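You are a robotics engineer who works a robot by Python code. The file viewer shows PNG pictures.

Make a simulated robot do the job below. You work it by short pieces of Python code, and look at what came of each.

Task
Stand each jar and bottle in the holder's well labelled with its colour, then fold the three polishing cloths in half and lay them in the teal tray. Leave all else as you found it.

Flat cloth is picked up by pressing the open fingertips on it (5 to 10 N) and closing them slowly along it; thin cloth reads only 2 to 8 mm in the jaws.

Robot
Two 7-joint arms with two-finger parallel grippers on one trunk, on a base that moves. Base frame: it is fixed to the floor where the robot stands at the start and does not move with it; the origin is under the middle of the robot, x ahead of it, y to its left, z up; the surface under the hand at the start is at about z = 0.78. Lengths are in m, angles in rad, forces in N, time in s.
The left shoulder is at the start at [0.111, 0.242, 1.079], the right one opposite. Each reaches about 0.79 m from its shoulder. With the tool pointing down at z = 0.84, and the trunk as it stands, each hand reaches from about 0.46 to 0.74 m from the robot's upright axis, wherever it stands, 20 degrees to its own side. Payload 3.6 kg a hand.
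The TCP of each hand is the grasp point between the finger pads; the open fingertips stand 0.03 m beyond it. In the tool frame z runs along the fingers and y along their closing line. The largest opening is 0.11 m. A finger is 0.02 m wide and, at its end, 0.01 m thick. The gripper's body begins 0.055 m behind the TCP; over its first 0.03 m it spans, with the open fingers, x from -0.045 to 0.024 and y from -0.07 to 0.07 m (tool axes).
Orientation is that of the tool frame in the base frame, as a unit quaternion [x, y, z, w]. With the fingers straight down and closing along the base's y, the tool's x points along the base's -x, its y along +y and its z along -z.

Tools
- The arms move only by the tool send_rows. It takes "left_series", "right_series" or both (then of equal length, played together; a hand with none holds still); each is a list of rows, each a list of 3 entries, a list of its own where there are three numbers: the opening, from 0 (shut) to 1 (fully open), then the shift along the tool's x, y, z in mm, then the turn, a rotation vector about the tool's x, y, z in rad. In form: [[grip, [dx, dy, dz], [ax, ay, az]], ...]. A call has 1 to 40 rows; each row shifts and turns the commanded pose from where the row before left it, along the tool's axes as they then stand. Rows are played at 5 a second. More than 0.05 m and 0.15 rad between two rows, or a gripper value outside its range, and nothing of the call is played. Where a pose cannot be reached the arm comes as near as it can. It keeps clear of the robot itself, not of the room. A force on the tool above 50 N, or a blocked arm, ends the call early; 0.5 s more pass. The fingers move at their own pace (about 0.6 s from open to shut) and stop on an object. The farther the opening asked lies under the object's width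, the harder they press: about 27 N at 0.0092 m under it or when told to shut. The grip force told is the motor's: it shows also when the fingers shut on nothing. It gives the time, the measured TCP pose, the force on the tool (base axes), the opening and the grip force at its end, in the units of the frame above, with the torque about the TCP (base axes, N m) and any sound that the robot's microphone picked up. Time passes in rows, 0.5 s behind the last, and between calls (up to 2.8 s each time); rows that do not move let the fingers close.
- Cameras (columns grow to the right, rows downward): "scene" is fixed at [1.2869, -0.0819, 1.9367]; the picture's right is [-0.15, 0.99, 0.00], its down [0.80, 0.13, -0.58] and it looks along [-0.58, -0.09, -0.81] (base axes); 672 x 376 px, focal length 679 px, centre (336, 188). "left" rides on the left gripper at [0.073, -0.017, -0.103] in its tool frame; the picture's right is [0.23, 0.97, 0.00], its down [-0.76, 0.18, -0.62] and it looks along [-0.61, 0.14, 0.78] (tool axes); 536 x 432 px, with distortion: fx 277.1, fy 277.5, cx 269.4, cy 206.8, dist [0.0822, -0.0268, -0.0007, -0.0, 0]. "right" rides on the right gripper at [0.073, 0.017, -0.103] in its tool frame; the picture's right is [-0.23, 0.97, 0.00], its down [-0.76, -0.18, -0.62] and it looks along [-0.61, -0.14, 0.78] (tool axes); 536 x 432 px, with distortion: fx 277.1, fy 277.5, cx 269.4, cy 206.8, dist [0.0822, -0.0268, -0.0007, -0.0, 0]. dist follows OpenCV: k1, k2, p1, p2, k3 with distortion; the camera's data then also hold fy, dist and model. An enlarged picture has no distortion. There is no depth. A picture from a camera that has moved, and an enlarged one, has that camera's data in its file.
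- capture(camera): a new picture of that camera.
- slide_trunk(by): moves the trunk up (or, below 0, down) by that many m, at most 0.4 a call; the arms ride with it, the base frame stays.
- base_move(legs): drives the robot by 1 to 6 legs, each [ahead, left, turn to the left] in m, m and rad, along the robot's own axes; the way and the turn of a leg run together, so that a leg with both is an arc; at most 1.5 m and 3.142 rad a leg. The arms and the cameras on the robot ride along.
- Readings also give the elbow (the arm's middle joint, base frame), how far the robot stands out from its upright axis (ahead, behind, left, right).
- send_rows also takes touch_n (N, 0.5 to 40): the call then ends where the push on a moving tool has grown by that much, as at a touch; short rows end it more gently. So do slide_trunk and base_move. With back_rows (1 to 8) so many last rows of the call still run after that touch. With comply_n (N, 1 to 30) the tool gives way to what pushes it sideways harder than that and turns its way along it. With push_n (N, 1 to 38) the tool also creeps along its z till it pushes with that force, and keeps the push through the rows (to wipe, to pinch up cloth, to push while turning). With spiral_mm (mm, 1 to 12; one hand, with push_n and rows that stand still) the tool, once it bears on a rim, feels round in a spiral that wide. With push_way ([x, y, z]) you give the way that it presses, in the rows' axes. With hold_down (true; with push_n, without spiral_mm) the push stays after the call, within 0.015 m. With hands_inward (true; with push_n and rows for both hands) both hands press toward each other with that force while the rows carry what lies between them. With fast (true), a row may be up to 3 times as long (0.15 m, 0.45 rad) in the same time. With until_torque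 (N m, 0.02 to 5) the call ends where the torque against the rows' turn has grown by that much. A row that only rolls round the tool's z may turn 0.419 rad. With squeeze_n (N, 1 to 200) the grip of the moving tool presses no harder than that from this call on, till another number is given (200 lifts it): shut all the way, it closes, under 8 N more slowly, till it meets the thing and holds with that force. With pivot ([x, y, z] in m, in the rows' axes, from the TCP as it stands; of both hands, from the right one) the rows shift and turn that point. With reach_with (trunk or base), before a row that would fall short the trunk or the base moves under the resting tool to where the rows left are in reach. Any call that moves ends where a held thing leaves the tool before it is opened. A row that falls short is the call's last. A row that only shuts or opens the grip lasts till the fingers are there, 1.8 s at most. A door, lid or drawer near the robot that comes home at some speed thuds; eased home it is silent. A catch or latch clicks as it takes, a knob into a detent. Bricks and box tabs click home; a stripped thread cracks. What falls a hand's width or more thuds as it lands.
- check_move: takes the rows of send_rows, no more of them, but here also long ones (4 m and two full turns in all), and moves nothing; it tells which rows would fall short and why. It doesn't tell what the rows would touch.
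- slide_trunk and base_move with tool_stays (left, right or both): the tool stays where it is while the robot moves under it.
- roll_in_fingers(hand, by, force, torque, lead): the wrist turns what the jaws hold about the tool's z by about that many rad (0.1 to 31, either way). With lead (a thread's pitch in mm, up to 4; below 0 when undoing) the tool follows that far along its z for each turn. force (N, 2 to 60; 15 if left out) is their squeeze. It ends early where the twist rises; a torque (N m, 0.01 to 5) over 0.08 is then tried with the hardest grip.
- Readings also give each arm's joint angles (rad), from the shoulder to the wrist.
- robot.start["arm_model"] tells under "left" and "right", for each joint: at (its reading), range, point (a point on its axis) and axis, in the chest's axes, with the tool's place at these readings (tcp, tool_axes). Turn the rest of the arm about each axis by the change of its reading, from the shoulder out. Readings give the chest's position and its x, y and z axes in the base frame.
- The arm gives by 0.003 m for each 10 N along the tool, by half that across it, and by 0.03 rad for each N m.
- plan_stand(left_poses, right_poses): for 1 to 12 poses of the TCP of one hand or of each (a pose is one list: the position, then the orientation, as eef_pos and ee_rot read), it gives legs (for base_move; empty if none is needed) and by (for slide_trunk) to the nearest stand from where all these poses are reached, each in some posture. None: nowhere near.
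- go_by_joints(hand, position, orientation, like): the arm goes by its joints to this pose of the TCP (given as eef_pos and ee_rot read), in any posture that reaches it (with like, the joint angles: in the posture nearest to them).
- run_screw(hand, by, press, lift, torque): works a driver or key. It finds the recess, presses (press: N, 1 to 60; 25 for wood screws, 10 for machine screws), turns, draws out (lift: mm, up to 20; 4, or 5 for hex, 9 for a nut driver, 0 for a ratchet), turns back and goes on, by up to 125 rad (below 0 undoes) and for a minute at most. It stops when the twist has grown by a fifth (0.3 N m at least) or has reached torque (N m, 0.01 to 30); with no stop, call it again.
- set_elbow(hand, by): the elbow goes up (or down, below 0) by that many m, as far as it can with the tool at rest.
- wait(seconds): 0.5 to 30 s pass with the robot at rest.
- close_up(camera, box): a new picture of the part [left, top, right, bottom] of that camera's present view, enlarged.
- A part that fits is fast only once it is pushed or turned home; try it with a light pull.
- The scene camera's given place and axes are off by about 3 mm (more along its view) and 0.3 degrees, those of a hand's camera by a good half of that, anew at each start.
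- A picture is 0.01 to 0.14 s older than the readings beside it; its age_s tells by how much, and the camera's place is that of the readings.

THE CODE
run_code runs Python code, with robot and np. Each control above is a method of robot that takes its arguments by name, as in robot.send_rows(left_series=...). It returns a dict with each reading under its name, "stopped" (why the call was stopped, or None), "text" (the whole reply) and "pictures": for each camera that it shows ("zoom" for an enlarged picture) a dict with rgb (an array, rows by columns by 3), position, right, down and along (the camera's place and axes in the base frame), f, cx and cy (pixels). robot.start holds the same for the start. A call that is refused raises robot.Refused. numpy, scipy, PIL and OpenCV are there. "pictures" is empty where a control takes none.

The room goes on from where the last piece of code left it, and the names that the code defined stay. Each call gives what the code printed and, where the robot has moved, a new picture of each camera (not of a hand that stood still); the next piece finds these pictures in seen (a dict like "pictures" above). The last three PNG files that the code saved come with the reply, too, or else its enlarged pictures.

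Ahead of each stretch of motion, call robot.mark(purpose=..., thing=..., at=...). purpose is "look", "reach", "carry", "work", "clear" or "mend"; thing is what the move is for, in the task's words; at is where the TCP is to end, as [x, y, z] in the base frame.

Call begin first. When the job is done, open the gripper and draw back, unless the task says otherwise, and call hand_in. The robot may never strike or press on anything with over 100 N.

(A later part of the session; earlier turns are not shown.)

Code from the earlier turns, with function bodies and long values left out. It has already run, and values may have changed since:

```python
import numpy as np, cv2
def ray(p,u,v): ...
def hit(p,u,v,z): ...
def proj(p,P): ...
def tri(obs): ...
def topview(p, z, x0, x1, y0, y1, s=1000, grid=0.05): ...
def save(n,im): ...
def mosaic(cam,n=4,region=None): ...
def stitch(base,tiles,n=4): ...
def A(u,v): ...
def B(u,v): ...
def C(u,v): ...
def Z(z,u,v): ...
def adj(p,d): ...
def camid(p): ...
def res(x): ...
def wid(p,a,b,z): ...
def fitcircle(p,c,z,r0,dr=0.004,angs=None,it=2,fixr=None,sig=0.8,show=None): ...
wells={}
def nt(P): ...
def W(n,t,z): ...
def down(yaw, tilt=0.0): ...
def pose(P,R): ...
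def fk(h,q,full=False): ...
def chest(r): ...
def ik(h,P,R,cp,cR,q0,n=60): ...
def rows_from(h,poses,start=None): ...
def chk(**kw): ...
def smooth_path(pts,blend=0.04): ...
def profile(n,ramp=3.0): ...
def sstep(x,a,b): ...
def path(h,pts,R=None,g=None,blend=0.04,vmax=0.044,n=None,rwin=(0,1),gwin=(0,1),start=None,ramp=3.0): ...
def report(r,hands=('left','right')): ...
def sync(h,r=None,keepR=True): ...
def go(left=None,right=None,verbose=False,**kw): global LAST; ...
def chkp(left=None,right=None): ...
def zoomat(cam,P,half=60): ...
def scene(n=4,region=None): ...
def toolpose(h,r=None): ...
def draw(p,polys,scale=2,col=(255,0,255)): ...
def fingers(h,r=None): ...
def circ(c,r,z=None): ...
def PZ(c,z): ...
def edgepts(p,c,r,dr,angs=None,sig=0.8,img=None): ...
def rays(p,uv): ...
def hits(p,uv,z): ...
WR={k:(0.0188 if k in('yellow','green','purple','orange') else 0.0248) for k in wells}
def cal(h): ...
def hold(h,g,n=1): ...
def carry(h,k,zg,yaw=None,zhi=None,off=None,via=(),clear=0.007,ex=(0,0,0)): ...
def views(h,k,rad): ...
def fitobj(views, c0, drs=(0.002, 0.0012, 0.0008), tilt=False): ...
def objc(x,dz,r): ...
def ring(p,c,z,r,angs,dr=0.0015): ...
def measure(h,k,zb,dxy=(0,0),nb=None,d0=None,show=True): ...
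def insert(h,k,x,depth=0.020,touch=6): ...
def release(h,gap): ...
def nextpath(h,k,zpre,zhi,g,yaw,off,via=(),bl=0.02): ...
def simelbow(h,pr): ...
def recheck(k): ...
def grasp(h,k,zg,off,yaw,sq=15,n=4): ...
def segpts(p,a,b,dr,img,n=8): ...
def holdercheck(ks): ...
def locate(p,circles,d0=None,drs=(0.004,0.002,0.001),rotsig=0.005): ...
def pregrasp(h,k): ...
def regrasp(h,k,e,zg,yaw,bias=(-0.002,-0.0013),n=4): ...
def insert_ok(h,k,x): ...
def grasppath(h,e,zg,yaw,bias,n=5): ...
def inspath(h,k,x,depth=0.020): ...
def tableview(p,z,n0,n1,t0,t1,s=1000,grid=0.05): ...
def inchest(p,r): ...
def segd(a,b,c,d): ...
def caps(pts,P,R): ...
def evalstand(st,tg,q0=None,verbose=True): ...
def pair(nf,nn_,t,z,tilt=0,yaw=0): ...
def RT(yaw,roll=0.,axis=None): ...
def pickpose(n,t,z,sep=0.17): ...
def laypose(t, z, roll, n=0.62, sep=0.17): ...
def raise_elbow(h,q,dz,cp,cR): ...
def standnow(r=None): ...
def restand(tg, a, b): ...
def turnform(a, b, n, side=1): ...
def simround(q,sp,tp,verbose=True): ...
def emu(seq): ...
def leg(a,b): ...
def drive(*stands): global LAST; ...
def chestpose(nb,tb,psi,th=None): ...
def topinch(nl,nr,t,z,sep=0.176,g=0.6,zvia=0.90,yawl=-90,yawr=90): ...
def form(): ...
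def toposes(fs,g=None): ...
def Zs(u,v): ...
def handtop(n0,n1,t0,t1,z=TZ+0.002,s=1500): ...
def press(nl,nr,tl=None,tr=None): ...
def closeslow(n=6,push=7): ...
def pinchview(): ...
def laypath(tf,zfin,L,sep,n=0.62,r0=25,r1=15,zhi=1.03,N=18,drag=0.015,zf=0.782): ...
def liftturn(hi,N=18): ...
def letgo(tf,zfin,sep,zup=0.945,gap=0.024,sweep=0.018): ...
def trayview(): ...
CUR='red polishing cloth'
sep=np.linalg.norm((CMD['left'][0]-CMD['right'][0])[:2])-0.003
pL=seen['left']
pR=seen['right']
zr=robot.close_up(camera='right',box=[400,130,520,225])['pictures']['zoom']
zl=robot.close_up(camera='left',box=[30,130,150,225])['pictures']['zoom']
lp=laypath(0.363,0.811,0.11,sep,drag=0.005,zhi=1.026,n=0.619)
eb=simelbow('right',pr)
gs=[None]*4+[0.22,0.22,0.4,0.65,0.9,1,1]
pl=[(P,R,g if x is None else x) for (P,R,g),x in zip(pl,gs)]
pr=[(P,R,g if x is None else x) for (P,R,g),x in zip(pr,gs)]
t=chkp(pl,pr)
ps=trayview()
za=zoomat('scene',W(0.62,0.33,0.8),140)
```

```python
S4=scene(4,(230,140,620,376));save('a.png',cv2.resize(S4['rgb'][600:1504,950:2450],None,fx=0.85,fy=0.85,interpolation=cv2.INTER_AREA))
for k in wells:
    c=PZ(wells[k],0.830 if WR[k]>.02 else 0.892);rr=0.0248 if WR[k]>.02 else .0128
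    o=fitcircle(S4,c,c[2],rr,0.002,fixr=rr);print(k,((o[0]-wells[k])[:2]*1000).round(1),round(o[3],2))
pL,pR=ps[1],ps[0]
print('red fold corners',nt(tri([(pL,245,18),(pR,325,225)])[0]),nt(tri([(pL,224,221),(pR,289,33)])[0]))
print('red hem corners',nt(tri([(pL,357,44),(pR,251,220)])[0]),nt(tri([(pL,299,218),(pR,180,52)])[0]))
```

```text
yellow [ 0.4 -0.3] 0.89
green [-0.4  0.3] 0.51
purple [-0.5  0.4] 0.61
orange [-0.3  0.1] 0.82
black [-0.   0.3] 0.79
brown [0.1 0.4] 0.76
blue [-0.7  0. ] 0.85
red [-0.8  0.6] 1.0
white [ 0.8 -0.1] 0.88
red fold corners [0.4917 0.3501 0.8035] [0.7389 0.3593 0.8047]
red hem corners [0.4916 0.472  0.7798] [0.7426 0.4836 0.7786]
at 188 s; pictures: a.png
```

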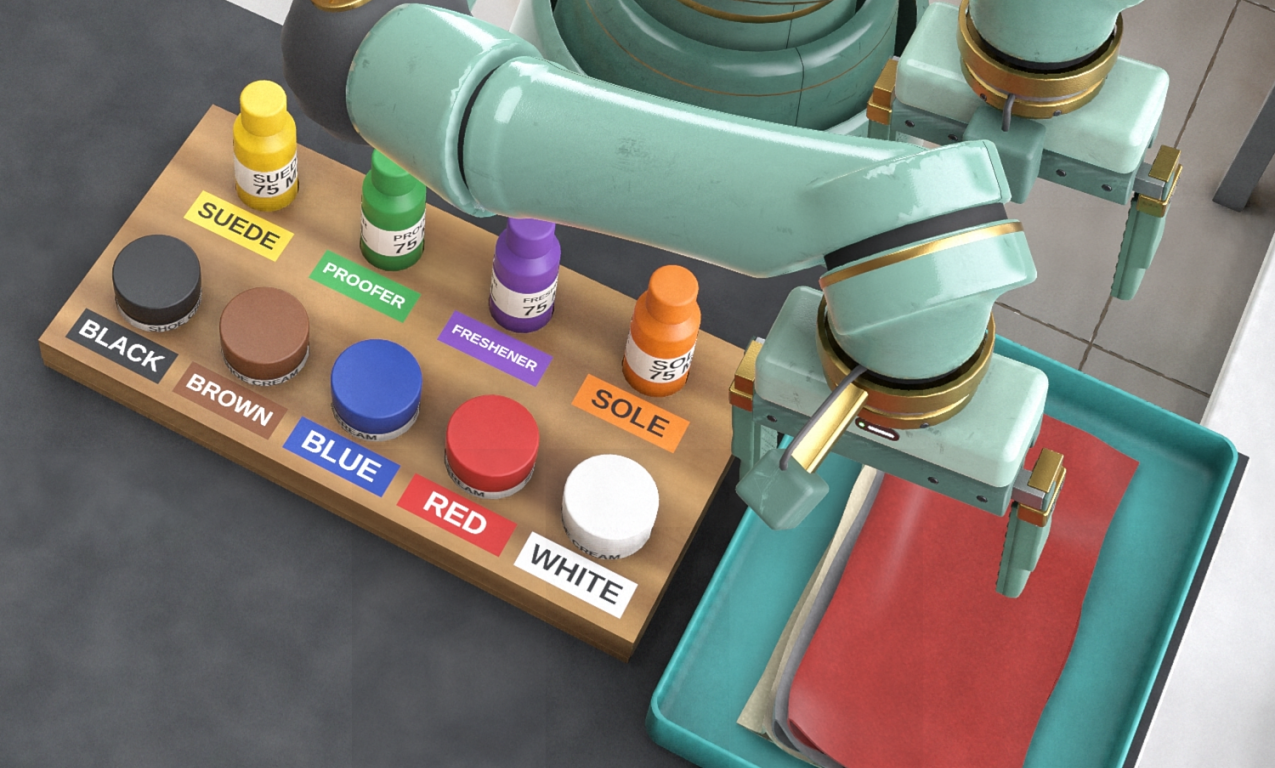

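Request:
hand_in()

```text
Handed in.
```

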